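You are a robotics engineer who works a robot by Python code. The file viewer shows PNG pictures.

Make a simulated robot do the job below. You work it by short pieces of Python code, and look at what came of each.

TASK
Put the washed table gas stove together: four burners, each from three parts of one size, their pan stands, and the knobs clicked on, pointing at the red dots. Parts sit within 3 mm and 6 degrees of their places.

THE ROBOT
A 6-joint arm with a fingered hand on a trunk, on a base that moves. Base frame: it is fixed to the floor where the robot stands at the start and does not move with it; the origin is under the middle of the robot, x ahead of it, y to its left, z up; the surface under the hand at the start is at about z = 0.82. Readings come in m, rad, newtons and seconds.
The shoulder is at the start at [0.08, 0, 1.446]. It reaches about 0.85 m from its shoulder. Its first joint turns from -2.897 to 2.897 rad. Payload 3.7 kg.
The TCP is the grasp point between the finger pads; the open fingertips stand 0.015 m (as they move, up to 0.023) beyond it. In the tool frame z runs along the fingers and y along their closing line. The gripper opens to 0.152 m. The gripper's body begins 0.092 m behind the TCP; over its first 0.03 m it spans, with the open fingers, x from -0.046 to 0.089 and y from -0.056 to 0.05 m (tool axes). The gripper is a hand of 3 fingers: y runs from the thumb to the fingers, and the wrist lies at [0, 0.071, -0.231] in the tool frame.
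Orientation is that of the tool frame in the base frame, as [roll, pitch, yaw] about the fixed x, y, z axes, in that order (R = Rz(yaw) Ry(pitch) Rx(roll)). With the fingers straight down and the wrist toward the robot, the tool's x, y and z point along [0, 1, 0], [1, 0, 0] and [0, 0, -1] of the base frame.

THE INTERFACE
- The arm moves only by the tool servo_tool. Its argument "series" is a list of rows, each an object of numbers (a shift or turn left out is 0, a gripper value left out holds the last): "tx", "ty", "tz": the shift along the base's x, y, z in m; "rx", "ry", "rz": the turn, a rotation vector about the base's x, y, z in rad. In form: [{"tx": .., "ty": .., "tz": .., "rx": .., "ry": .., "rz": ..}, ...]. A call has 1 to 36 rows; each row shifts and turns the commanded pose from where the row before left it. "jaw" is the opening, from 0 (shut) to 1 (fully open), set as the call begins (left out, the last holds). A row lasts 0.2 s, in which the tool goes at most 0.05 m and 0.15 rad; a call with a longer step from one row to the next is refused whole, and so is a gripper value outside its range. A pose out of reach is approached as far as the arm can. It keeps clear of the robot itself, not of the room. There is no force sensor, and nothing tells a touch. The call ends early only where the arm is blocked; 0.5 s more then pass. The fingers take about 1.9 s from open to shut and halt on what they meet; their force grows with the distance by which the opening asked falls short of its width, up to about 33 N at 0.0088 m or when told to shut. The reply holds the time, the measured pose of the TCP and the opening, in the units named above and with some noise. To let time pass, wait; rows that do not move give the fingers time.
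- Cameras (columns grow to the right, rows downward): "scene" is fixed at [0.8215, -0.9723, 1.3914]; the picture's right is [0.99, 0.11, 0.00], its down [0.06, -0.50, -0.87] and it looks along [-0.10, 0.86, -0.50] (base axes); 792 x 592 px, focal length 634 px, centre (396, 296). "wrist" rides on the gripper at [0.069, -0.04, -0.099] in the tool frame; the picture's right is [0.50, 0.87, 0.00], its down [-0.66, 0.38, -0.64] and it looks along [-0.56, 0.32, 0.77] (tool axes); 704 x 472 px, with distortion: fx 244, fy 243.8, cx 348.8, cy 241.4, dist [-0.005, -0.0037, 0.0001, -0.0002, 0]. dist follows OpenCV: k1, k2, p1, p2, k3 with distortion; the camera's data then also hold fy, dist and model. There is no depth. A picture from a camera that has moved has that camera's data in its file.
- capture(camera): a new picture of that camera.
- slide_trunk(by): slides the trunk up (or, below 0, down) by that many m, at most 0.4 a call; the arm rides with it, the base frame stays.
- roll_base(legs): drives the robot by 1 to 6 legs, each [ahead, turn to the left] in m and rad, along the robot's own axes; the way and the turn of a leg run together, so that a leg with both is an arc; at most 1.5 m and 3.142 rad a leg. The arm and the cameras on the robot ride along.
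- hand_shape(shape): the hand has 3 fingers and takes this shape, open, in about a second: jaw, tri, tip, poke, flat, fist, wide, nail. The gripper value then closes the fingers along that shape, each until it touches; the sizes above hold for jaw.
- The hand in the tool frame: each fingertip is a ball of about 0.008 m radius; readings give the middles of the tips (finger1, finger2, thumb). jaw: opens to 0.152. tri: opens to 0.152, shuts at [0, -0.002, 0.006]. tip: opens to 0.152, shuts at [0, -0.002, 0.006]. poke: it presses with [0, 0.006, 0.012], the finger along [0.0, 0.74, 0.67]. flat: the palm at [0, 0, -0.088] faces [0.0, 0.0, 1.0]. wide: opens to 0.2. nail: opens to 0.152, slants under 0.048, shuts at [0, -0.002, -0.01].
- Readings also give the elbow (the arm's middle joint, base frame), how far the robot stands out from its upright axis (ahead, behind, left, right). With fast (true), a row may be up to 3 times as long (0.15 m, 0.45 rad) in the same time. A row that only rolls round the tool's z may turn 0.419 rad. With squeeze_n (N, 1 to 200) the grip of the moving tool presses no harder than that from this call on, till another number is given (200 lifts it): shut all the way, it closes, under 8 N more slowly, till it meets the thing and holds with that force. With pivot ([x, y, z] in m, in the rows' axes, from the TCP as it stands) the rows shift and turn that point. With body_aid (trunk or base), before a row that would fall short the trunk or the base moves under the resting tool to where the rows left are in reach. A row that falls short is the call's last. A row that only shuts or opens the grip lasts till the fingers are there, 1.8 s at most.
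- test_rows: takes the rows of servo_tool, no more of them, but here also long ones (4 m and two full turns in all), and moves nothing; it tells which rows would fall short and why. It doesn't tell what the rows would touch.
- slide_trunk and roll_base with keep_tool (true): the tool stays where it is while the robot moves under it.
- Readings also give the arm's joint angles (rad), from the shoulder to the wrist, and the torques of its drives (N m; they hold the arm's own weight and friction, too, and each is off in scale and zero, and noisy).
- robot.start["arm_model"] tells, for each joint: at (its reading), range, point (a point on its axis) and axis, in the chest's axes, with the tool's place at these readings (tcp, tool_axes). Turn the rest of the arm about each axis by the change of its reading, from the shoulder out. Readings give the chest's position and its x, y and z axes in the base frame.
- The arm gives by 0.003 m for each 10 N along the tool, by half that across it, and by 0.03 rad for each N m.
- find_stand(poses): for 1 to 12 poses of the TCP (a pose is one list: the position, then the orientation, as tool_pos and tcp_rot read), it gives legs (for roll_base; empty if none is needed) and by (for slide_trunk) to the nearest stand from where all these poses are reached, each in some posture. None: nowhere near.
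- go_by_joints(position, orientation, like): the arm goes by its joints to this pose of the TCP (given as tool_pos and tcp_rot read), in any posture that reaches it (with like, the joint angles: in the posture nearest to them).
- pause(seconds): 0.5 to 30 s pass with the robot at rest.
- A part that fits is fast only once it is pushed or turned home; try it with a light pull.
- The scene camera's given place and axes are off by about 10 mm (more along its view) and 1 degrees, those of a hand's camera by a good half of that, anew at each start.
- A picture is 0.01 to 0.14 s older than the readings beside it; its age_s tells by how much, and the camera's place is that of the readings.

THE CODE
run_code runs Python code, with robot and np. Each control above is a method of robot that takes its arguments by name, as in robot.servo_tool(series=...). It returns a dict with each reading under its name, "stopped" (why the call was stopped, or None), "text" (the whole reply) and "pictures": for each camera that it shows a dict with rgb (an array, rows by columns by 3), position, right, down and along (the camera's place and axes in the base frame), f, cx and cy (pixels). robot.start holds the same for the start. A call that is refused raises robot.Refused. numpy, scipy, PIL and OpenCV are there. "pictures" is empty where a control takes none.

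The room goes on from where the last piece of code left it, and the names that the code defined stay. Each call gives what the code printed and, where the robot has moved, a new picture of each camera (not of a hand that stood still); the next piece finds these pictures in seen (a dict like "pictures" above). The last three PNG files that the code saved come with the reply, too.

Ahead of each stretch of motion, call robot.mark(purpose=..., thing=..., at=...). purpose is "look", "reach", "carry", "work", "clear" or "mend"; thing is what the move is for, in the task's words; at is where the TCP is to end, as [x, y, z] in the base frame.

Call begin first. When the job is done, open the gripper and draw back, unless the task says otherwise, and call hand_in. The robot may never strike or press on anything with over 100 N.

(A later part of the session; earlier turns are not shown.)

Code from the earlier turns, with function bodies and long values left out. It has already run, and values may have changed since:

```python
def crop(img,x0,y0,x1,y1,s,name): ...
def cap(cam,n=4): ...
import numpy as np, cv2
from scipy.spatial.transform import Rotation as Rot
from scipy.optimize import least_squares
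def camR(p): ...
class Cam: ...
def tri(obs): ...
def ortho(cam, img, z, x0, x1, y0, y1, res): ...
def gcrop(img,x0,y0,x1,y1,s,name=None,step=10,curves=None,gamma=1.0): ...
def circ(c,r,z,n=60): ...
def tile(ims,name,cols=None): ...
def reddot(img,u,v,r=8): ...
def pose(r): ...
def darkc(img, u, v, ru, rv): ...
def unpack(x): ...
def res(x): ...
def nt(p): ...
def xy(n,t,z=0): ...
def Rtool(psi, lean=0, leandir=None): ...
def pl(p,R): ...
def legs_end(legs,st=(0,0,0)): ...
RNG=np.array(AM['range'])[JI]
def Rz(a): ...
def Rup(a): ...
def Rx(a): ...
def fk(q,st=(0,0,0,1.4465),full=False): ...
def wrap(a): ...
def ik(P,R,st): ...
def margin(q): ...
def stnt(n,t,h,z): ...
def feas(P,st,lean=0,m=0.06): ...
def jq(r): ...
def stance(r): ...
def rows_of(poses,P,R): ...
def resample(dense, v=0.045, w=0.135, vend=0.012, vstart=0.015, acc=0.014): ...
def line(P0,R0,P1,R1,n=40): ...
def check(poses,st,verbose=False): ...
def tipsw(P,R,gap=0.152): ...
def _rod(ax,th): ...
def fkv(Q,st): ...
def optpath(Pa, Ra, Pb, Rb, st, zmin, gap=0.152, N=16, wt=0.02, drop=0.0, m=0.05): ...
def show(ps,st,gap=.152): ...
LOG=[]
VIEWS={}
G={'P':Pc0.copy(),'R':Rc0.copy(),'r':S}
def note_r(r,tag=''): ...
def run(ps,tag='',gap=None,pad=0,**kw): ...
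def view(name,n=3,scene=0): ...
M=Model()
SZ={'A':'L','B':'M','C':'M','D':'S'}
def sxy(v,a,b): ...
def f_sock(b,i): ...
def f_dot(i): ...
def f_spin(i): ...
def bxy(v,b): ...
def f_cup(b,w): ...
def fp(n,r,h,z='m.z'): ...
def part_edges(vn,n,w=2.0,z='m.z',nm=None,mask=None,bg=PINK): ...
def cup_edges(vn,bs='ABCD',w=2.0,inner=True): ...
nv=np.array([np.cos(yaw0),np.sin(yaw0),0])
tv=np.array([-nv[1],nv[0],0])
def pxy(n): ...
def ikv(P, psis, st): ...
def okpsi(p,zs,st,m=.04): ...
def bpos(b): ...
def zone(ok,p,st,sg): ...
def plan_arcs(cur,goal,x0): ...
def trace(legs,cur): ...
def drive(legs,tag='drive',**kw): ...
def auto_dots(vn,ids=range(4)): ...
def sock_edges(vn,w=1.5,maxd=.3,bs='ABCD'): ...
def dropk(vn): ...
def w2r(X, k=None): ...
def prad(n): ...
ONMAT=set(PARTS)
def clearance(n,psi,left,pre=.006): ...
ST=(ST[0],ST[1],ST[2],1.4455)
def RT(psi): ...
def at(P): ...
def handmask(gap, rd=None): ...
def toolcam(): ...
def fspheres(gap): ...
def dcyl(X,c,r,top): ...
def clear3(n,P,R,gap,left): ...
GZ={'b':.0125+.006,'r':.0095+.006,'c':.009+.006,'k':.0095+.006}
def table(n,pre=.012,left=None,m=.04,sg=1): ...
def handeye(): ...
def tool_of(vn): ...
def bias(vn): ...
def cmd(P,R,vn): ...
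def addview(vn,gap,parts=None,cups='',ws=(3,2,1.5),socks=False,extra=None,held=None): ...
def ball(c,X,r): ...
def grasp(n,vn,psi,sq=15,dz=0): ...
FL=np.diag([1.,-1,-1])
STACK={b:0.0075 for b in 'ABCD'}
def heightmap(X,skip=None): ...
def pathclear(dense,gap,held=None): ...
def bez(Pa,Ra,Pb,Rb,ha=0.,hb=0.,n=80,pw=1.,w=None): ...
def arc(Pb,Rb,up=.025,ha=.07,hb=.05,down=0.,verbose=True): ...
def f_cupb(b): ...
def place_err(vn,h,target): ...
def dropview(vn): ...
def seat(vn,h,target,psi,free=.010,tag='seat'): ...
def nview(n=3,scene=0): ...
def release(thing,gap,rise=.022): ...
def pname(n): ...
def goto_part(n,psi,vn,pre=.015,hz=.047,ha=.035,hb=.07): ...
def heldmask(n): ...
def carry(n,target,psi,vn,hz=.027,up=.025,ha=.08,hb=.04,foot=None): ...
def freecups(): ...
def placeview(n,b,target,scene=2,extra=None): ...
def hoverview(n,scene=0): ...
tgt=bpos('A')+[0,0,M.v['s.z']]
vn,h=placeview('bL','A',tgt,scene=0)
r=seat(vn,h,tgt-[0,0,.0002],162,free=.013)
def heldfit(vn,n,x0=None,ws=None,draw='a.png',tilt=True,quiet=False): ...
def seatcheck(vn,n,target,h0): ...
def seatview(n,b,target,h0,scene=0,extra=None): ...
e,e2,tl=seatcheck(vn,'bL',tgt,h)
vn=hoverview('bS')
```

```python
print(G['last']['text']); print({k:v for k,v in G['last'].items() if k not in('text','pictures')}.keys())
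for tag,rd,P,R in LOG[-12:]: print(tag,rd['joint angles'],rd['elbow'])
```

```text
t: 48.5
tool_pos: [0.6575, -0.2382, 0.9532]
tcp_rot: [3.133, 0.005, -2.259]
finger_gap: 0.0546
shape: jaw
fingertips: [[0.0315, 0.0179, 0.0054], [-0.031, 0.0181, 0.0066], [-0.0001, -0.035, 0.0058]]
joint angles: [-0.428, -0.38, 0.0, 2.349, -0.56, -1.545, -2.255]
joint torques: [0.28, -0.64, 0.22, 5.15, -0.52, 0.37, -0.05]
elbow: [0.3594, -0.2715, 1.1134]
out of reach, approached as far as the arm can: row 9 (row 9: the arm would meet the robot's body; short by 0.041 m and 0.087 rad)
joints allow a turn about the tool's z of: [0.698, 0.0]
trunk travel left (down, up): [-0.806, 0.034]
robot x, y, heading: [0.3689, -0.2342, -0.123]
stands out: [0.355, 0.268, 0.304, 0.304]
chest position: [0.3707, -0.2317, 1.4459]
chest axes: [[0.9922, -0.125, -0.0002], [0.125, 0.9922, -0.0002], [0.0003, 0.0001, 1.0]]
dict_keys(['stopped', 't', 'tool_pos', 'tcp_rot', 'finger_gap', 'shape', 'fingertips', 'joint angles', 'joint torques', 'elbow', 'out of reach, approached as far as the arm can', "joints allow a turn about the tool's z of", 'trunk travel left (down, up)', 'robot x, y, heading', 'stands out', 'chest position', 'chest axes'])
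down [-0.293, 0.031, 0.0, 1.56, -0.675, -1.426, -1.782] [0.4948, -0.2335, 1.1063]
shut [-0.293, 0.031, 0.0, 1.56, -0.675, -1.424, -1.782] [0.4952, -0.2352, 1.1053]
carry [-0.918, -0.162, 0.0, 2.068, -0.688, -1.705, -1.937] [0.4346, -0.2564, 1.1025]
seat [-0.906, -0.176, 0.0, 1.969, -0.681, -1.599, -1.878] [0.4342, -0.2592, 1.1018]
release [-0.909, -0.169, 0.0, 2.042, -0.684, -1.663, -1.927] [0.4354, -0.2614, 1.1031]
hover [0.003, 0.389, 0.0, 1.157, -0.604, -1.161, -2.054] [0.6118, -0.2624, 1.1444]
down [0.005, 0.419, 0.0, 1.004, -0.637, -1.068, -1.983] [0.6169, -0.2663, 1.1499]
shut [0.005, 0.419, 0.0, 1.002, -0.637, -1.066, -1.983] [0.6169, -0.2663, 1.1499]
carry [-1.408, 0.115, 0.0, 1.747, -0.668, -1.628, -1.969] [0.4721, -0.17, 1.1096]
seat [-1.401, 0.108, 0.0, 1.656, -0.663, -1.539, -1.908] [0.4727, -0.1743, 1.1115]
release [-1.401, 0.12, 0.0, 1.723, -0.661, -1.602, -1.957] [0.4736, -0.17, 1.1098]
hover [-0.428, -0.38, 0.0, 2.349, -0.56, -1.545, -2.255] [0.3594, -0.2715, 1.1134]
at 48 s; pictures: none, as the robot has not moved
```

```python
RNG[1,0]=-.30
OOR='out of reach, approached as far as the arm can'
def run(ps,tag='',gap=None,pad=0,**kw):
    rows=rows_of(ps,G['P'],G['R'])+[{'tx':0.0}]*pad
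    if len(ps)>3 and tag not in('release',):
        t=robot.test_rows(series=rows)['text']
        assert t.startswith('every row is in reach'),t
    if gap is not None: kw['jaw']=float(np.clip(gap/G.get('full',0.152),0,1))
    r=robot.servo_tool(series=rows,**kw)
    if ps: G['P'],G['R']=ps[-1][0].copy(),ps[-1][1].copy()
    note_r(r,tag); G['last']=r
    if r['stopped'] or OOR in r: print(r['text']); raise RuntimeError('move ended early')
    return r
def arc(Pb,Rb,up=.025,ha=.07,hb=.05,down=0.,verbose=True,want=.05):
    Pa,Ra=G['P'],G['R']; z=np.array([0,0,1.]); best=None
    sh=np.array([ST[0]+.08*np.cos(ST[2]),ST[1]+.08*np.sin(ST[2]),0]); out=(Pa+Pb)/2-sh; out[2]=0; out/=np.linalg.norm(out)
    m0=min(margin(ik(Pa,Ra,ST)[0][0]).min(),margin(ik(Pb,Rb,ST)[0][0]).min())
    for bl in (0,.03,.06,.1):
        for pw in (1.,1.3,.77,1.7,.6):
            b=bez(Pa+z*up,Ra,Pb+z*down,Rb,ha,hb,pw=pw)
            hs=np.array([np.linalg.norm((p-b[0][0])[:2]) for p,_ in b]); hs/=max(hs[-1],1e-6)
            b=[(p+out*bl*4*s*(1-s),R) for (p,R),s in zip(b,hs)]
            d=(line(Pa,Ra,Pa+z*up,Ra,10)[:-1] if up else [])+b
            if down: d+=line(Pb+z*down,Rb,Pb,Rb,10)[1:]
            m_,D=check(d[::3],ST)
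            if best is None or m_>best[0]+.005: best=(m_,d,pw,D,bl)
            if m_>min(want,m0-.01): break
        else: continue
        break
    if verbose: print('margin',best[0],'D',best[3],'pw',best[2],'bulge',best[4])
    return best[1]
G['P'],G['R']=pose(G['r']); VIEWS[vn]['Pc'],VIEWS[vn]['Rc']=G['P'].copy(),G['R'].copy()
print(bias(vn)[0])
Ph,Rh=cmd(pxy('bS')+[0,0,M.v['m.z']+.047],RT(88),vn)
f=np.linspace(0,1,80)[:,None]; C=[G['P'],G['P']+.07*nv-.09*tv,Ph+[0,0,.08]+.02*nv,Ph]
pp=(1-f)**3*C[0]+3*f*(1-f)**2*C[1]+3*f*f*(1-f)*C[2]+f**3*C[3]
dense=[(pp[i],R) for i,(_,R) in enumerate(line(G['P'],G['R'],Ph,Rh,80))]
ps=resample(dense,vend=.008); show(ps,ST); print((pathclear(dense,.055)*1e3).round()[::4])
robot.mark(purpose='reach',thing='small burner base',at=at(Ph-[0,0,.028]))
run(ps,'hover')
vn=hoverview('bS')
```

```text
[-0.0008 -0.0014 -0.0017]
[ 0.5682 -0.4384] z 0.953 tip 0.937 tilt 0.5 psi 121 D 0.315 (array([-0.34, -0.33,  2.31, -0.54, -1.53, -2.31]), np.float64(-0.03))
[ 0.5784 -0.4677] z 0.953 tip 0.937 tilt 0.5 psi 118 D 0.326 (array([-0.2 , -0.28,  2.27, -0.5 , -1.51, -2.38]), np.float64(0.02))
[ 0.5817 -0.5077] z 0.951 tip 0.936 tilt 0.5 psi 114 D 0.338 (array([-0.04, -0.22,  2.22, -0.46, -1.47, -2.46]), np.float64(0.08))
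[ 0.577  -0.5483] z 0.949 tip 0.933 tilt 0.4 psi 110 D 0.351 (array([ 0.12, -0.17,  2.17, -0.41, -1.43, -2.53]), np.float64(0.13))
[ 0.5669 -0.5877] z 0.943 tip 0.928 tilt 0.4 psi 106 D 0.367 (array([ 0.26, -0.12,  2.1 , -0.37, -1.39, -2.59]), np.float64(0.18))
[ 0.5527 -0.6253] z 0.935 tip 0.920 tilt 0.3 psi 102 D 0.385 (array([ 0.39, -0.08,  2.03, -0.34, -1.34, -2.63]), np.float64(0.22))
[ 0.5356 -0.6601] z 0.922 tip 0.907 tilt 0.3 psi 98 D 0.407 (array([ 0.5 , -0.03,  1.93, -0.33, -1.28, -2.65]), np.float64(0.27))
[ 0.5188 -0.6861] z 0.904 tip 0.888 tilt 0.2 psi 94 D 0.430 (array([ 0.59, -0.  ,  1.82, -0.33, -1.21, -2.62]), np.float64(0.3))
[ 0.5083 -0.697 ] z 0.884 tip 0.869 tilt 0.2 psi 90 D 0.449 (array([ 0.62,  0.01,  1.73, -0.36, -1.14, -2.57]), np.float64(0.31))
[ 0.5043 -0.6987] z 0.872 tip 0.856 tilt 0.1 psi 88 D 0.458 (array([ 0.63,  0.01,  1.68, -0.39, -1.11, -2.52]), np.float64(0.31))
[ 55.  54.  60.  85.  91.  81.  85. 107.  77.  74.  75.  84.  79.  64.  63.  55.  48.  39.  49.  38.]
hover t 50.9 stopped None nt [ 0.5051 -0.699 ] z 0.8718 err mm [ 0.8 -0.   0.2] rot mrad [-9.7  1.5  0.5] gap 0.0546 chest z 1.4459
v15 rL.t:0.24 rL.b:0.12 rL.i:0.12 rL.j:0.24 k2.b:0.11 cM2.t:0.25 cM2.b:0.52 rM2.t:0.12 rM2.b:0.11 rM2.i:0.14 rM2.j:0.13 bS.d:0.11 bS.t:0.24 bS.b:0.25 k1.b:0.10 cM1.t:0.36 cL.t:0.33 k4.b:0.12
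bias [-0.884  -1.1974 -1.3706] [11.0321 -3.9862 -0.6993] view [ 0.194  -0.2042  1.1512] [-3.2121  0.3893 -1.0193]
offset [-0.16    0.2129]
at 51 s; pictures: scene, wrist, a.png
```

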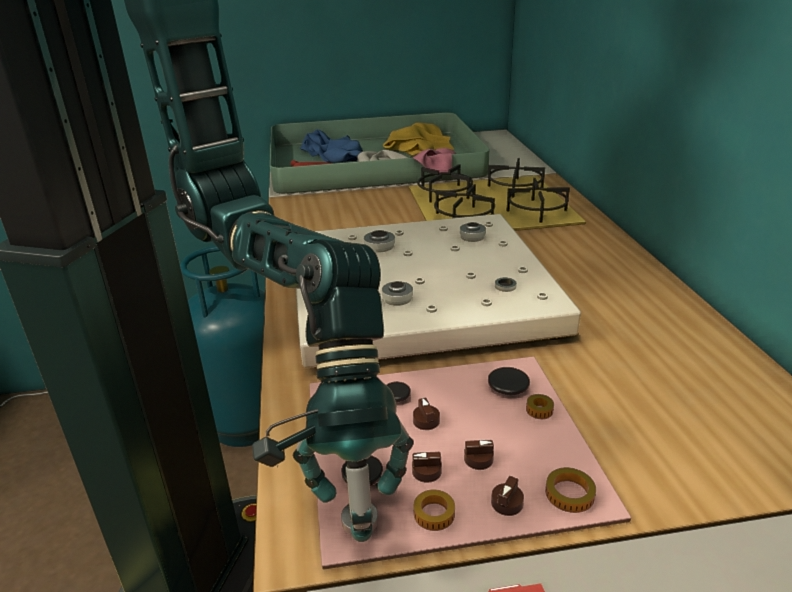

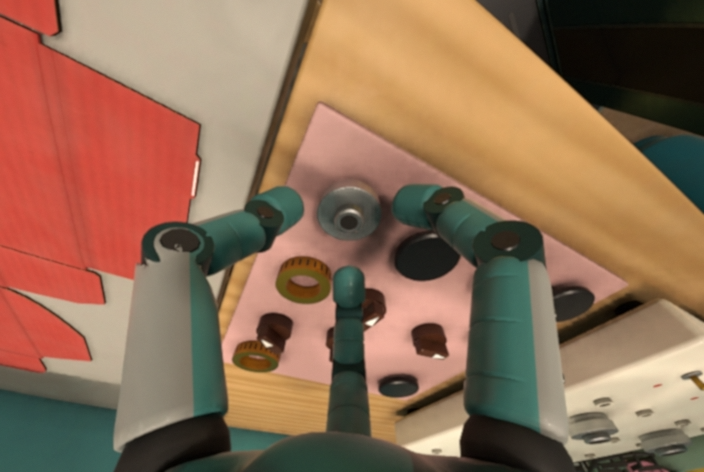

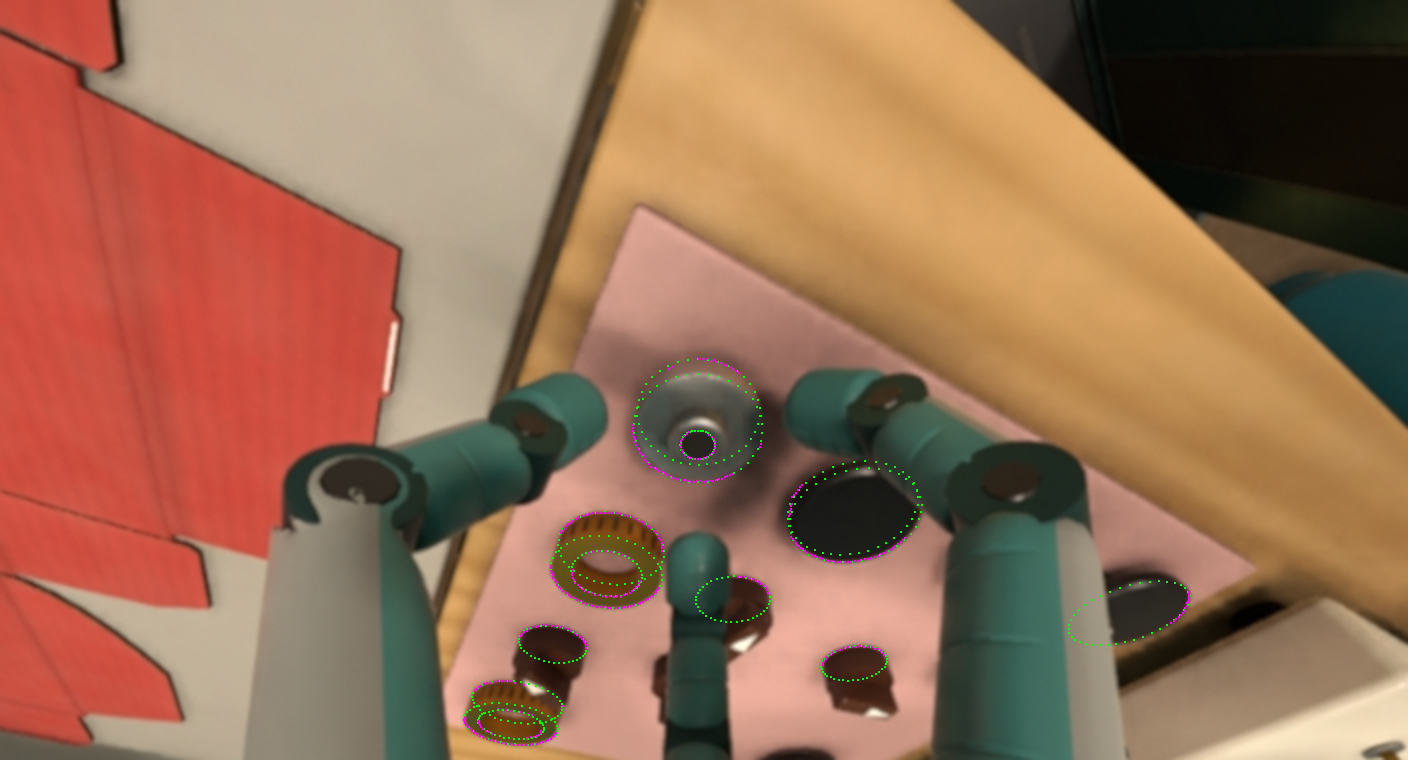

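```python
r=grasp('bS',vn,88)
assert .031<r['finger_gap']<.043
tgt=bpos('D')+[0,0,M.v['s.z']]
carry('bS',tgt,120,vn,ha=.08,hb=.04)
vn,h=placeview('bS','D',tgt,scene=0)
```

```text
3 (np.float64(0.314), np.float64(0.48))
down t 51.8 stopped None nt [ 0.5029 -0.7013] z 0.8431 err mm [-0.4 -3.2 -0.4] rot mrad [-8.2 -0.4  5.3] gap 0.0546 chest z 1.4459
shut t 53.2 stopped None nt [ 0.5034 -0.7005] z 0.8434 err mm [-0.1 -2.2 -0.1] rot mrad [-8.2 -0.4  5.3] gap 0.0364 chest z 1.4459
[[0.0227, 0.0134, 0.0053], [-0.0211, 0.0121, 0.0049], [-0.0001, -0.0244, 0.0056]]
margin 0.227 D 0.507 pw 1.0 bulge 0
clear [-2. 10. 21. 32. 43. 53. 49. 50. 48. 57. 59. 63. 95. 97. 55. 42. 42. 40. 36. 33. 28. 24. 18.]
carry t 56.6 stopped None nt [ 0.7891 -0.3064] z 0.9225 err mm [-3.8  0.2 -0.1] rot mrad [-9.  -4.1 -2.2] gap 0.0361 chest z 1.4459
[[0.0227, 0.0134, 0.0053], [-0.0211, 0.0121, 0.0049], [-0.0001, -0.0244, 0.0056]]
v16 C1:0.13 D1:0.50 D2:0.13 D3:0.12
bias [ 3.0983 -0.4426 -0.649 ] [ 7.1552 -0.5126  1.6107] view [ 0.039  -0.5968  0.5206] [-0.7967  0.1803 -0.7973]
held bS foot [ 0.95  0.92 18.2 ] tilt [-0.9  1. ] sd [0.41 0.25 0.35 0.51 0.83] tip centre [1.2 0.6] cost 41.1
held bS foot [ 1.54  0.4  17.58] tilt [-0. -0.] sd [0.17 0.13 0.27 0.01 0.01] tip centre [1.2 0.6] cost 19.1
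err mm [-5.2629 -1.5364 27.1935]
at 57 s; pictures: scene, wrist, b.png, a.png
```

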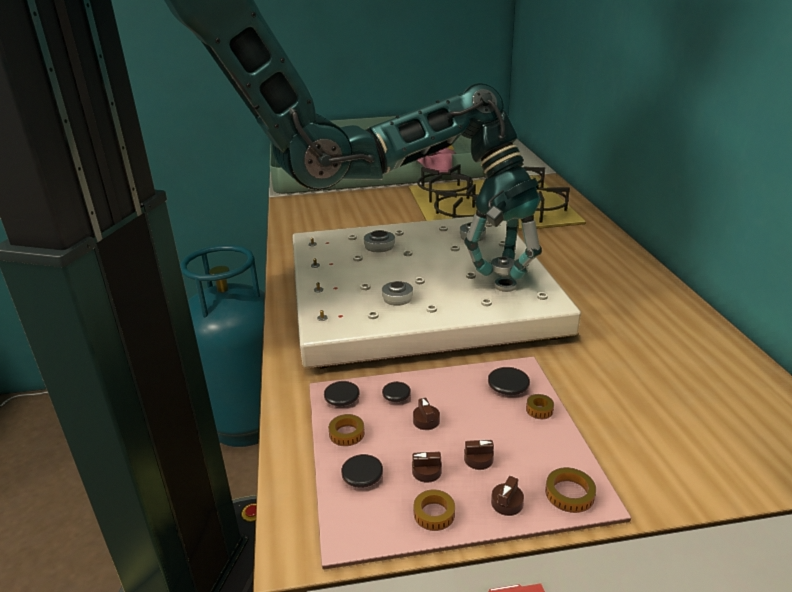

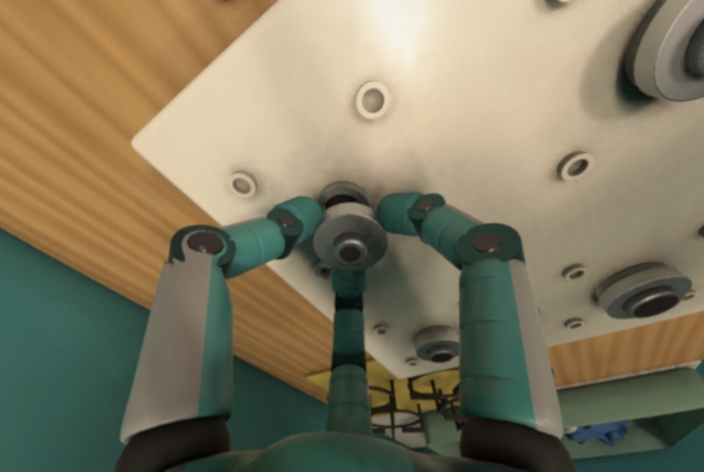

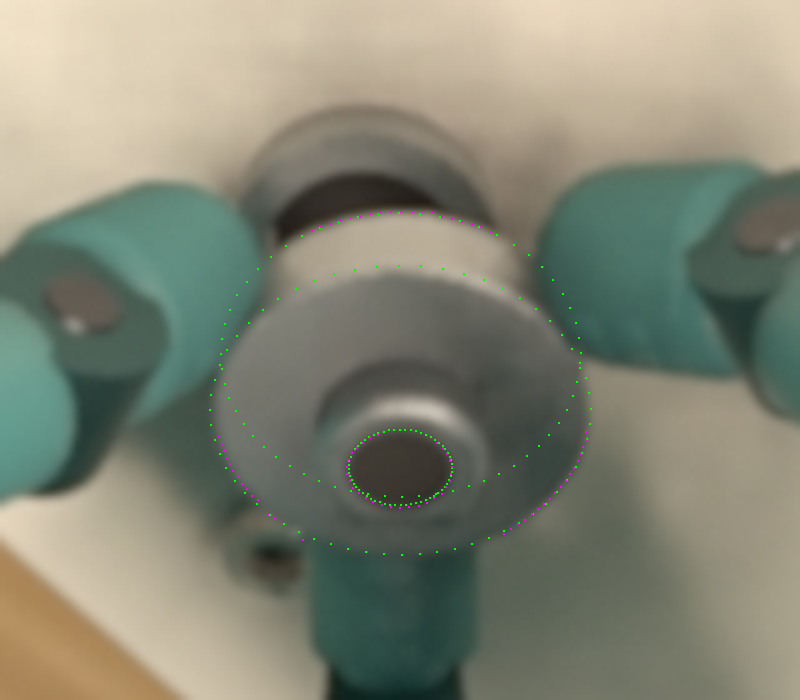

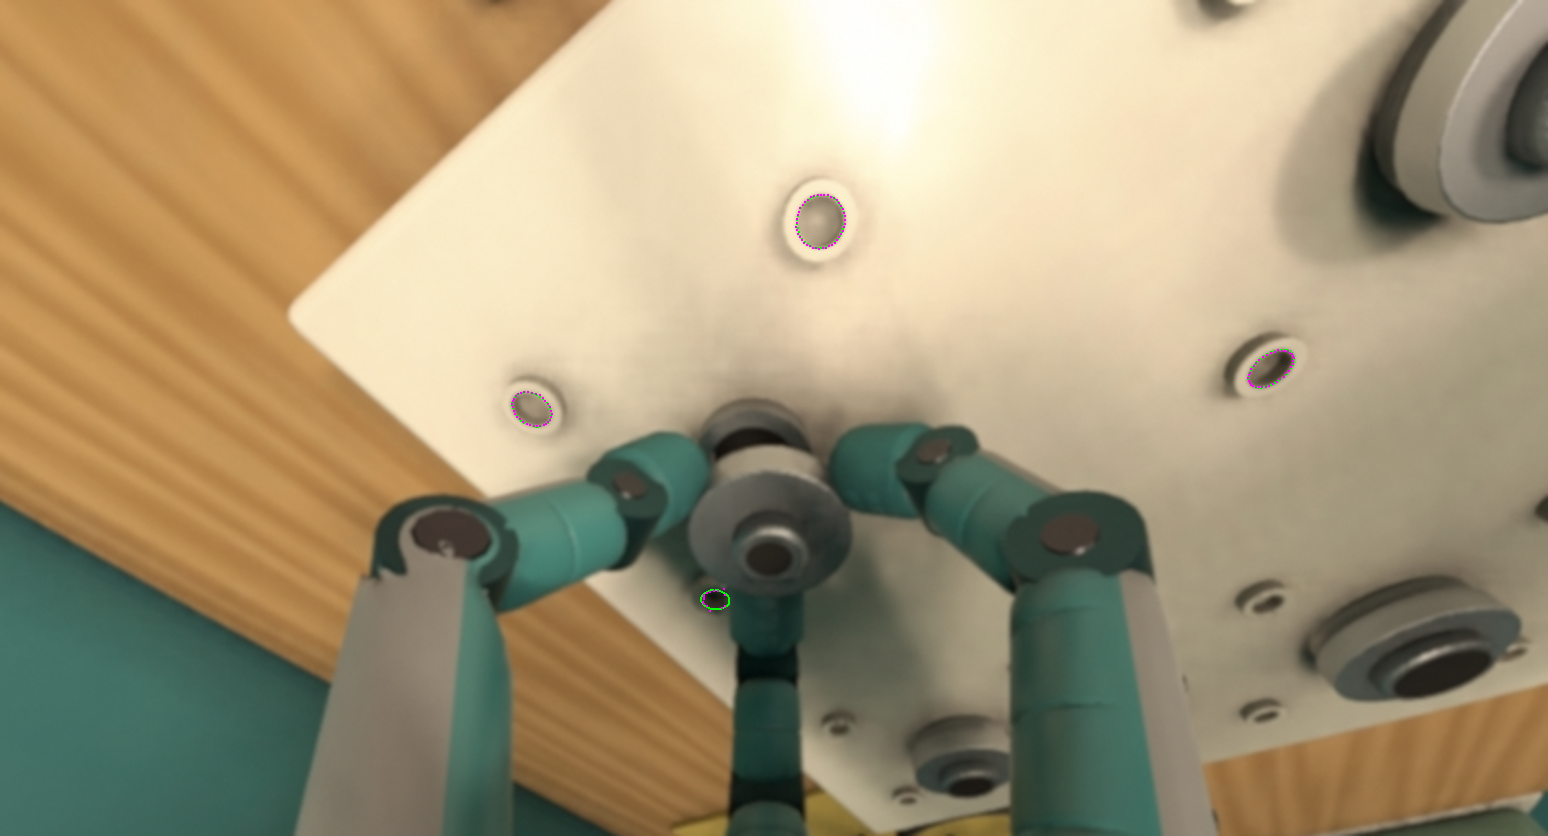

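```python
def lower(vn,h,target,psi,hz):
    R=RT(psi); Pg,Rg=cmd(target+[0,0,hz]-R@h[0],R,vn)
    ps=resample(bez(G['P'],G['R'],Pg,Rg,0,.4*max(G['P'][2]-Pg[2],1e-4)),v=.010,vend=.003,vstart=.006,acc=.003); print('move',(Pg-G['P'])*1e3)
    return run(ps,'lower')
h=(np.array([.0013,.0006,.0178]),h[1])
lower(vn,h,tgt,120,.0115)
vn,e,e2,tl=seatview('bS','D',tgt,h)
assert np.hypot(*e2[:2])<.003
h=heldfit(vn,'bS',h[0],tilt=False,draw=None)
r=seat(vn,h,tgt-[0,0,.0004],120,free=.009)
vn,e,e2,tl=seatview('bS','D',tgt,h,scene=2)
gcrop(VIEWS[vn]['scene']['f32'],470,250,545,305,14,'c.png')
```

```text
move [  5.306    1.3005 -15.4783]
lower t 57.7 stopped None nt [ 0.7975 -0.3063] z 0.9063 err mm [-1.1  1.5 -0.9] rot mrad [-3.7 -9.  -5.6] gap 0.0358 chest z 1.4459
v17 C1:0.13 D2:0.25 D3:0.02
bias [ 0.3039 -0.603  -1.3208] [1.6854 4.6842 3.9591] view [-0.1119  0.2136  0.5501] [ 0.5047 -0.2277 -0.7446]
held bS foot [ 2.02  0.61 17.72] tilt [-0.2 -1.9] sd [0.29 0.19 0.27 0.4  0.48] tip centre [1.2 0.6] cost 12.2
held bS foot [ 1.19  0.74 18.13] tilt [-0. -0.] sd [0.16 0.12 0.26 0.01 0.01] tip centre [1.2 0.6] cost 18.2
SEATED err mm [ 2.3868 -0.2653 12.2386] tilt 1.5 | level fit [ 2.861   0.4405 11.8332]
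held bS foot [ 1.19  0.74 18.13] tilt [-0. -0.] sd [0.16 0.12 0.26 0.01 0.01] tip centre [1.2 0.6] cost 18.2
3 (np.float64(0.506), np.float64(0.529)) move [ -2.7672  -0.3383 -12.2417]
seat t 58.8 stopped None nt [ 0.7939 -0.3066] z 0.8949 err mm [-1.8  0.5 -0. ] rot mrad [-2.7 -7.3  5.1] gap 0.0358 chest z 1.4459
v18 C1:0.14 D1:0.33 D2:0.21 D3:0.07
bias [ 0.2696 -0.0505 -1.329 ] [ 5.988   2.2101 -1.8775] view [-0.6334  0.2044  0.1196] [-0.3278  0.1335 -1.8384]
held bS foot [ 1.17  0.42 17.54] tilt [ 0.5 -0.3] sd [0.26 0.17 0.25 0.37 0.43] tip centre [0.9 0.8] cost 5.1
held bS foot [ 0.96  0.62 17.7 ] tilt [ 0. -0.] sd [0.16 0.11 0.22 0.01 0.01] tip centre [0.9 0.8] cost 6.2
SEATED err mm [ 0.2426 -0.8459  0.2025] tilt 0.8 | level fit [ 0.2379 -0.551   0.0377]
at 59 s; pictures: scene, wrist, b.png, c.png
```

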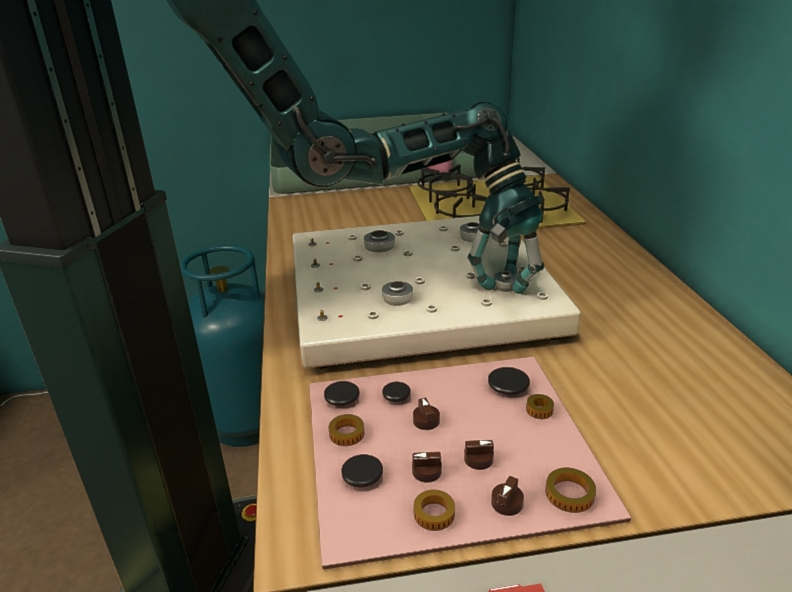

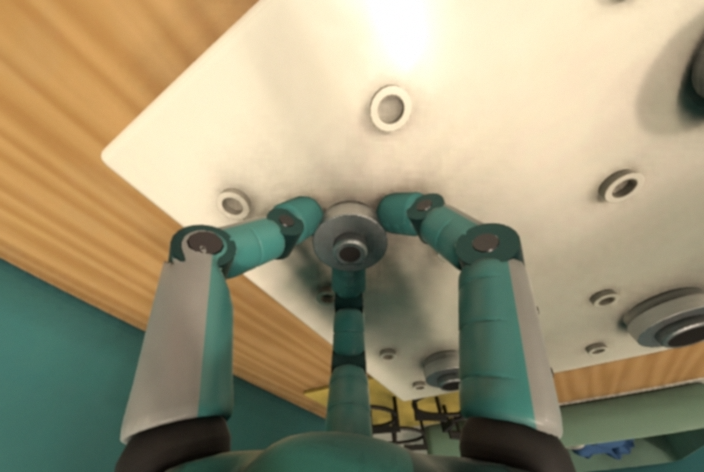

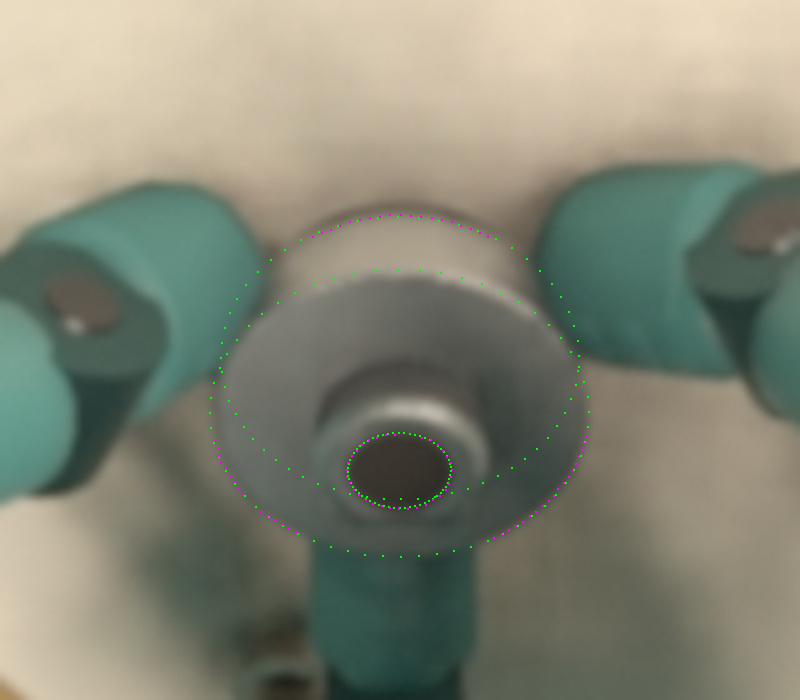

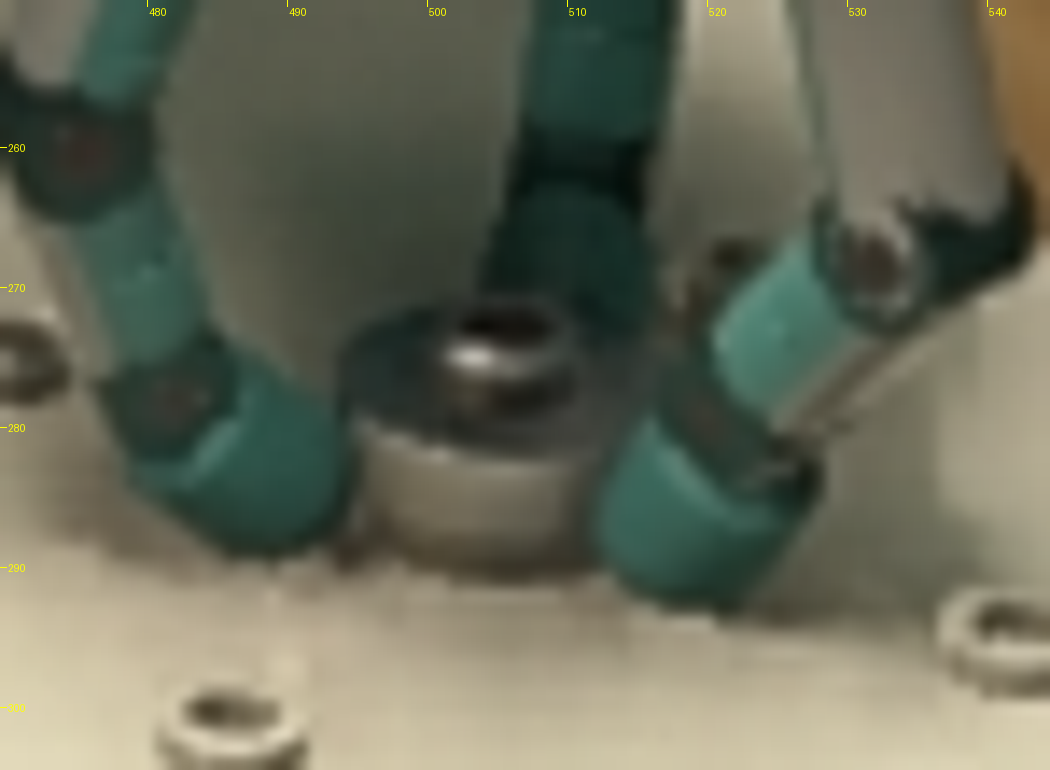

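```python
BH=[]
def cmd(P,R,vn,k=.55):
    dP,dR=bias(vn); ks=[q for q in VIEWS if q in M.cams and int(q[1:])>=G.get('b0',15)][-8:]
    mP=np.mean([bias(q)[0] for q in ks],0); mR=np.mean([Rot.from_matrix(bias(q)[1]).as_rotvec() for q in ks],0)
    return np.asarray(P)+k*dP+(1-k)*mP, Rot.from_rotvec(k*Rot.from_matrix(dR).as_rotvec()+(1-k)*mR).as_matrix()@R
def goto_part(n,psi,vn,pre=.015,hz=.043,ha=.035,hb=.07):
    Ph,Rh=cmd(pxy(n)+[0,0,M.v['m.z']+hz],RT(psi),vn,0); gap=2*prad(n)+pre
    dense=arc(Ph,Rh,up=0,ha=ha,hb=hb); cl=pathclear(dense,gap); print('clear',(cl*1e3).round()[::4])
    assert cl[5:].min()>.002
    ps=resample(dense,vend=.006); assert check(ps,ST)[0]>.01
    robot.mark(purpose='reach',thing=pname(n),at=at(Ph-[0,0,hz-GZ[n[0]]]))
    r=run(ps,'hover',gap=gap); print(r['fingertips']); return r
def carry(n,target,psi,vn,hz=.014,up=.025,ha=.08,hb=.06,foot=None):
    foot=GZ[n[0]] if foot is None else foot
    T=np.array(G['r']['fingertips']); cen=np.linalg.solve(np.c_[2*T[:,:2],np.ones(3)],(T[:,:2]**2).sum(1))[:2]
    Ph,Rh=cmd(target+[0,0,hz]-RT(psi)@np.r_[cen,foot],RT(psi),vn,0); ONMAT.discard(n)
    dense=arc(Ph,Rh,up=up,ha=ha,hb=hb); cl=pathclear(dense,2*prad(n),(prad(n),foot)); print('clear',(cl*1e3).round()[::4])
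    assert cl[8:-8].min()>.008 and cl[-8:].min()>.001
    ps=resample(dense,vstart=.008,vend=.004,acc=.012); assert check(ps,ST)[0]>.01
    robot.mark(purpose='carry',thing=pname(n),at=at(Ph-[0,0,hz]))
    r=run(ps,'carry'); print(r['fingertips']); return r
for n in ['rS','rL','rM2','rM1']: table(n)
release('small burner base',2*prad('bS')+.015); STACK['D']=.024
goto_part('rS',108,vn)
vn=hoverview('rS',scene=4)
```

```text
rS 55:-7cL 60:-7cL 65:-6cL 70:-5cL 75:-3cL 80:0cL 85:1cL 90:4cL 95:7 100:10 105:13 110:16 115:15 120:12 125:9 130:6 135:3cL 140:0cL 145:-1cL
rL 90:9 95:4k4 100:1k4 105:-1k4 110:-1k4 115:0k4 120:0k4 125:0k4 130:2k4
rM2 20:-3k2 25:-3k2 30:-3k2 35:-2k2 40:-1k2 45:0k2 50:1k2 55:5 60:9 65:11 70:13 75:14 80:17 85:19 90:23 95:21 100:18 105:14 110:11 115:7
rM1 45:1cM1 50:3cM1 55:6 60:9 65:12
release t 61.3 stopped None nt [ 0.7956 -0.3068] z 0.9183 err mm [-0.1  0.8  1.4] rot mrad [-4.8 -6.7  5.2] gap 0.0562 chest z 1.4459
[[0.0305, 0.0181, 0.006], [-0.0317, 0.0178, 0.006], [-0.0001, -0.0362, 0.006]]
margin 0.43 D 0.532 pw 1.0 bulge 0
clear [-1.  4.  8. 12. 14. 16. 17. 32. 36. 35. 33. 40. 70. 66. 60. 54. 47. 45. 43. 34.]
hover t 63.5 stopped None nt [ 0.7639 -0.5552] z 0.8676 err mm [-1.2 -0.7 -0.6] rot mrad [-7.8 -1.5 -2.2] gap 0.0505 chest z 1.4459
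[[0.0283, 0.0167, 0.006], [-0.0287, 0.0166, 0.006], [0.0001, -0.0342, 0.0064]]
v19 rL.t:0.10 rL.b:0.14 rS.t:0.13 rS.b:0.25 rS.j:0.12 k1.b:0.12 cS.b:0.13 cL.t:0.12 cL.b:0.38
bias [ 0.2949 -0.6194 -1.5611] [8.3481 1.3852 3.9375] view [0.2055 0.1951 0.4148] [-1.6154  0.5719 -0.6942]
offset [-0.4461 -0.2019]
at 63 s; pictures: scene, wrist, a.png
```

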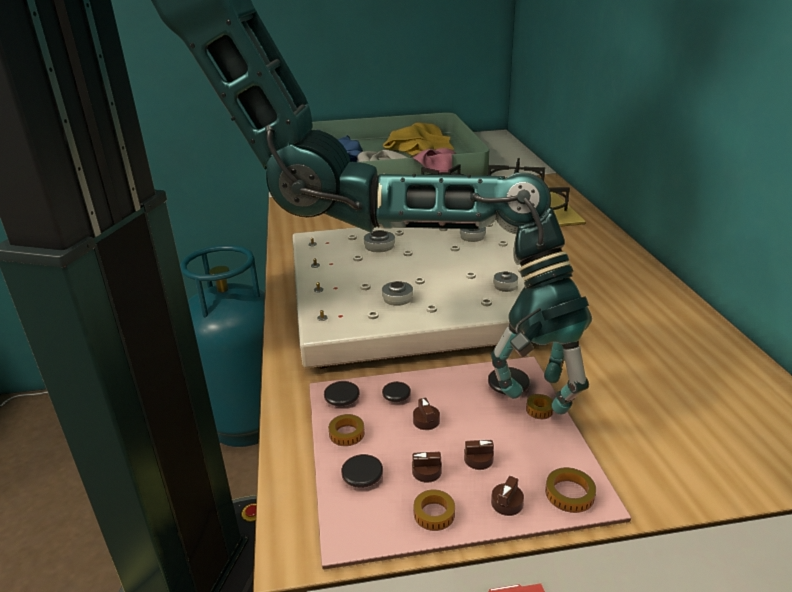

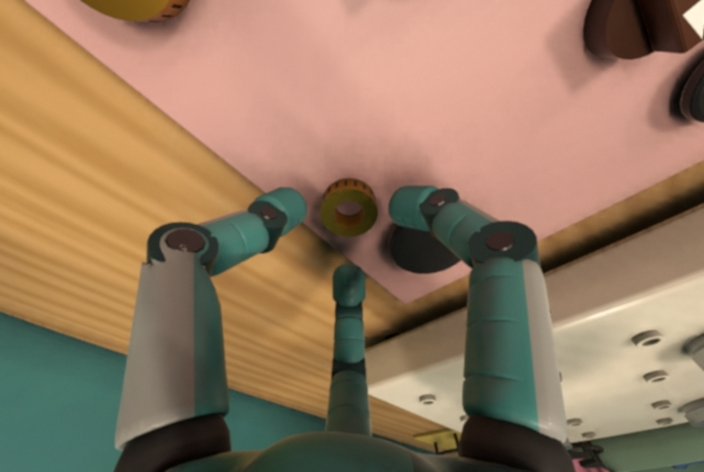

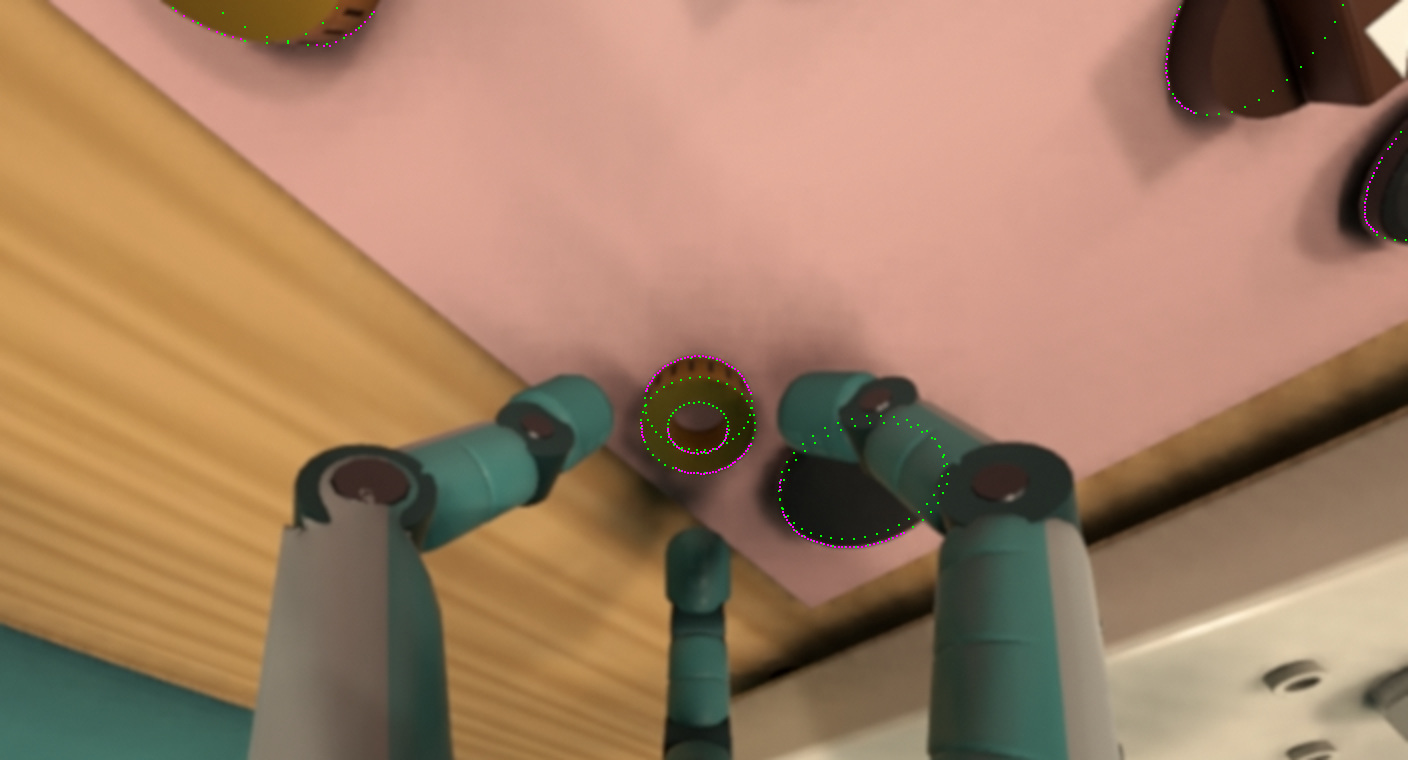

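```python
ONS={}
for b in 'ABCD':
    nm='b'+SZ[b]+b; M.add(nm+'.x',bpos(b)[0],.001); M.add(nm+'.y',bpos(b)[1],.001); M.add(nm+'.z',0,.001); ONS[b]=nm
def fb(nm,r,h): return lambda v:(v[nm+'.x'],v[nm+'.y'],v[r],v['s.z']+v[h]+v[nm+'.z'])
def base_edges(vn,bs,w=1.5):
    for b in bs:
        nm='b'+SZ[b]+b; M.edge(vn,nm+'.d',fb(nm,'b.d'+nm[1],'b.boss'),'all',col=(1,1,1),w=w,sd=.4); M.edge(vn,nm+'.t',fb(nm,'b.r'+nm[1],'b.top'),'far',col=(1,1,1),w=w)
M.addcam('s19',VIEWS[vn]['scene'],'scene')
for w in (2,1.5):
    for q,bs in (('v12','B'),('v13','B'),('v14','A'),('v16','ABC'),('v17','ABC'),('v18','AC'),('s19','AC')): base_edges(q,bs,w)
    M.solve(3)
for b in 'ABC': print(b,(pxy(ONS[b])-bpos(b))*1e3,M.v[ONS[b]+'.z']*1e3,M.sd[ONS[b]+'.x']*1e3,M.sd[ONS[b]+'.z']*1e3)
for n in ['rM1','cM1','cS']:
    for a in (40,55,70,85,100,115): print(n,a,ik(pxy(n)+[0,0,.842],RT(a),ST)[0][0].round(2),ik(pxy(n)+[0,0,.90],RT(a),ST)[0][0].round(2))
r=grasp('rS',vn,108)
assert .027<r['finger_gap']<.038
def rtarget(b): return bpos(b)+.6*(pxy(ONS[b])-bpos(b))+[0,0,M.v['s.z']+M.v['b.top']]
tgt=rtarget('D')
carry('rS',tgt,120,vn,up=.025,ha=.08,hb=.05)
def placeview(n,b,target,scene=0,extra=None):
    vn=nview(3,scene); addview(vn,2*prad(n)-.004,parts=[],cups=freecups().replace(b,''),socks=True,held=heldmask(n),ws=(4,3,2,1.5),extra=extra)
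    h=heldfit(vn,n,draw=None); h2=heldfit(vn,n,tilt=False,draw='b.png')
    print('err mm',place_err(vn,h2,target)*1e3)
    gcrop(VIEWS[vn]['f32'],0,0,704,380,1.8,'a.png',step=0,curves=M.curves(vn))
    return vn,h2
vn,h=placeview('rS','D',tgt)
```

```text
A [ 0.7369 -0.0846  0.    ] 0.4895723560084855 0.3820352436229299 0.2264973522276776
B [0.3019 0.3367 0.    ] 0.4690717631195609 0.41099949487681237 0.2412904186699079
C [0.3492 0.0771 0.    ] 0.12423550636369102 0.4114271427883784 0.2598476899848358
rM1 40 [ 0.17 -0.15  1.74 -0.68 -1.76 -1.37] [ 0.17 -0.15  1.96 -0.72 -1.93 -1.52]
rM1 55 [ 0.16 -0.2   1.79 -0.7  -1.6  -1.56] [ 0.16 -0.21  2.01 -0.71 -1.76 -1.7 ]
rM1 70 [ 0.17 -0.26  1.83 -0.68 -1.42 -1.76] [ 0.17 -0.26  2.05 -0.67 -1.59 -1.9 ]
rM1 85 [ 0.21 -0.31  1.87 -0.62 -1.23 -2.  ] [ 0.21 -0.31  2.09 -0.59 -1.4  -2.13]
rM1 100 [ 0.27 -0.35  1.9  -0.5  -1.04 -2.3 ] [ 0.27 -0.35  2.12 -0.45 -1.23 -2.41]
rM1 115 [ 0.36 -0.37  1.92 -0.28 -0.89 -2.69] [ 0.36 -0.38  2.14 -0.25 -1.1  -2.76]
cM1 40 [-0.12 -0.24  1.82 -0.62 -1.93 -1.12] [-0.12 -0.25  2.04 -0.68 -2.1  -1.27]
cM1 55 [-0.16 -0.29  1.86 -0.67 -1.79 -1.3 ] [-0.16 -0.3   2.08 -0.71 -1.96 -1.45]
cM1 70 [-0.18 -0.34  1.9  -0.69 -1.62 -1.48] [-0.18 -0.35  2.12 -0.71 -1.79 -1.62]
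cM1 85 [-0.18 -0.4   1.93 -0.69 -1.44 -1.67] [-0.18 -0.41  2.16 -0.69 -1.61 -1.81]
cM1 100 [-0.14 -0.45  1.96 -0.66 -1.23 -1.9 ] [-0.14 -0.46  2.19 -0.62 -1.41 -2.03]
cM1 115 [-0.06 -0.49  1.98 -0.55 -1.02 -2.2 ] [-0.06 -0.51  2.21 -0.5  -1.21 -2.31]
cS 40 [-0.16 -0.02  1.61 -0.61 -1.96 -1.09] [-0.16 -0.03  1.83 -0.68 -2.13 -1.24]
cS 55 [-0.19 -0.07  1.66 -0.67 -1.82 -1.29] [-0.19 -0.07  1.88 -0.72 -1.99 -1.44]
cS 70 [-0.21 -0.12  1.71 -0.7  -1.67 -1.48] [-0.21 -0.12  1.93 -0.72 -1.84 -1.63]
cS 85 [-0.21 -0.18  1.76 -0.69 -1.5  -1.68] [-0.21 -0.18  1.99 -0.69 -1.67 -1.82]
cS 100 [-0.18 -0.23  1.81 -0.65 -1.32 -1.9 ] [-0.18 -0.23  2.03 -0.63 -1.49 -2.04]
cS 115 [-0.14 -0.27  1.84 -0.56 -1.13 -2.17] [-0.14 -0.28  2.07 -0.52 -1.32 -2.29]
3 (np.float64(0.636), np.float64(0.552))
down t 64.5 stopped None nt [ 0.7652 -0.5562] z 0.8442 err mm [ 0.7 -1.   3.7] rot mrad [-11.8  -1.6  -3.3] gap 0.051 chest z 1.4459
shut t 65.2 stopped None nt [ 0.7652 -0.5562] z 0.8439 err mm [ 0.8 -1.   3.4] rot mrad [-10.2  -0.4  -3.3] gap 0.0415 chest z 1.4453
[[0.0264, 0.0147, 0.0061], [-0.0255, 0.0135, 0.0059], [0.0, -0.0266, 0.0056]]
Traceback (most recent call last):
  File "code52", line 17, in <module>
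    assert .027<r['finger_gap']<.038
           ^^^^^^^^^^^^^^^^^^^^^^^^^
AssertionError
at 65 s; pictures: scene, wrist
```

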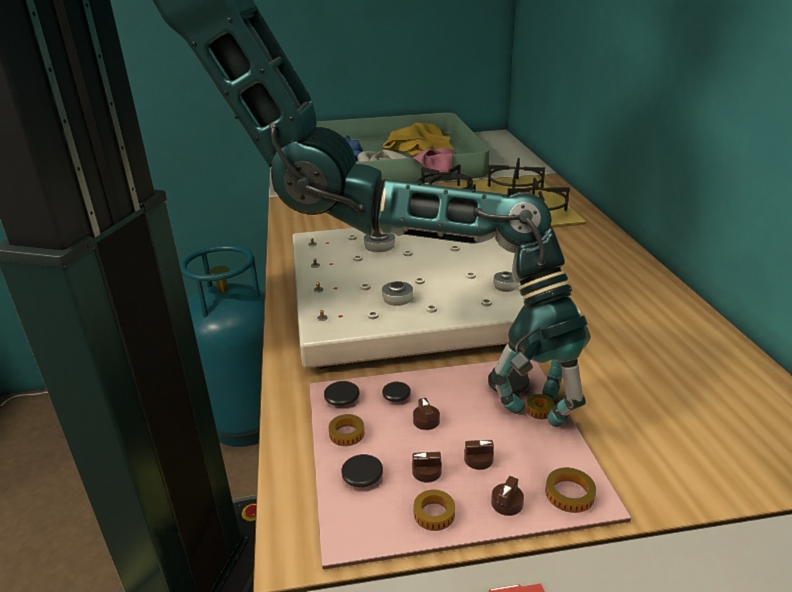

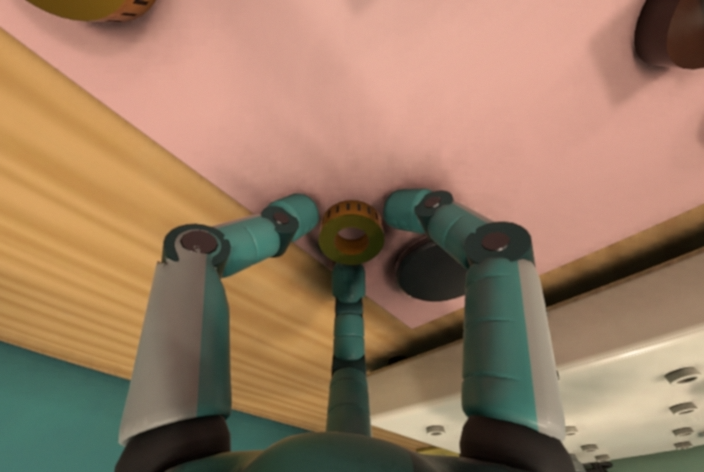

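```python
vq=nview(3,4); addview(vq,.042,parts=['rS','cL','rL','k1'],socks=True)
P,R=tool_of(vq); print('model TCP over mat',P[2]-M.v['m.z'],P,G['r']['tool_pos'],G['r']['joint torques'],LOG[-3][1]['joint torques'])
M.p('W.','m.','s.z')
T_,R_=handeye(); print(T_.mean(0),T_.std(0))
cS=M.cam('sc'); T=np.array(G['r']['fingertips'])@R.T+P
gcrop(VIEWS[vq]['scene']['f32'],485,370,595,435,13,'a.png',step=5,curves=[ball(cS,X,.008) for X in T]+[(cS.proj(np.array([X[0],X[1],M.v['m.z']])),(255,255,0)) for X in T])
tc=toolcam()
gcrop(VIEWS[vq]['f32'],250,170,460,320,7,'b.png',curves=[ball(tc,np.array(X),.008) for X in G['r']['fingertips']],gamma=.7)
```

```text
v20 rS.t:0.07 rS.b:0.68 rS.j:0.22 cL.t:0.44 cL.b:0.73 rL.t:0.24 rL.b:0.15 k1.b:0.81
bias [-0.6374  0.782  -3.9636] [ 8.1003 -2.0054  1.8417] view [ 1.3332 -0.0043  0.633 ] [1.3446 1.2805 2.2711]
model TCP over mat 0.01801052420272209 [ 0.8952 -0.3051  0.8445] [0.8954, -0.3053, 0.8439] [0.27, 7.68, -0.26, 4.65, -0.24, 0.43, 0.1] [0.12, 10.09, -0.34, 5.95, -0.56, 0.04, -0.03]
W.p0=0.0021(0.3)  W.r0=0.0000(0.5)  W.p1=-0.0054(0.7)  W.r1=-0.0090(0.7)  W.p2=-0.0030(0.9)  W.r2=0.0058(0.8)  s.z=0.8785(1.1)  m.z=0.8265(1.1)
[ 0.0682 -0.0398 -0.1001] [0.0009 0.0011 0.0008]
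at 65 s; pictures: a.png, b.png
```

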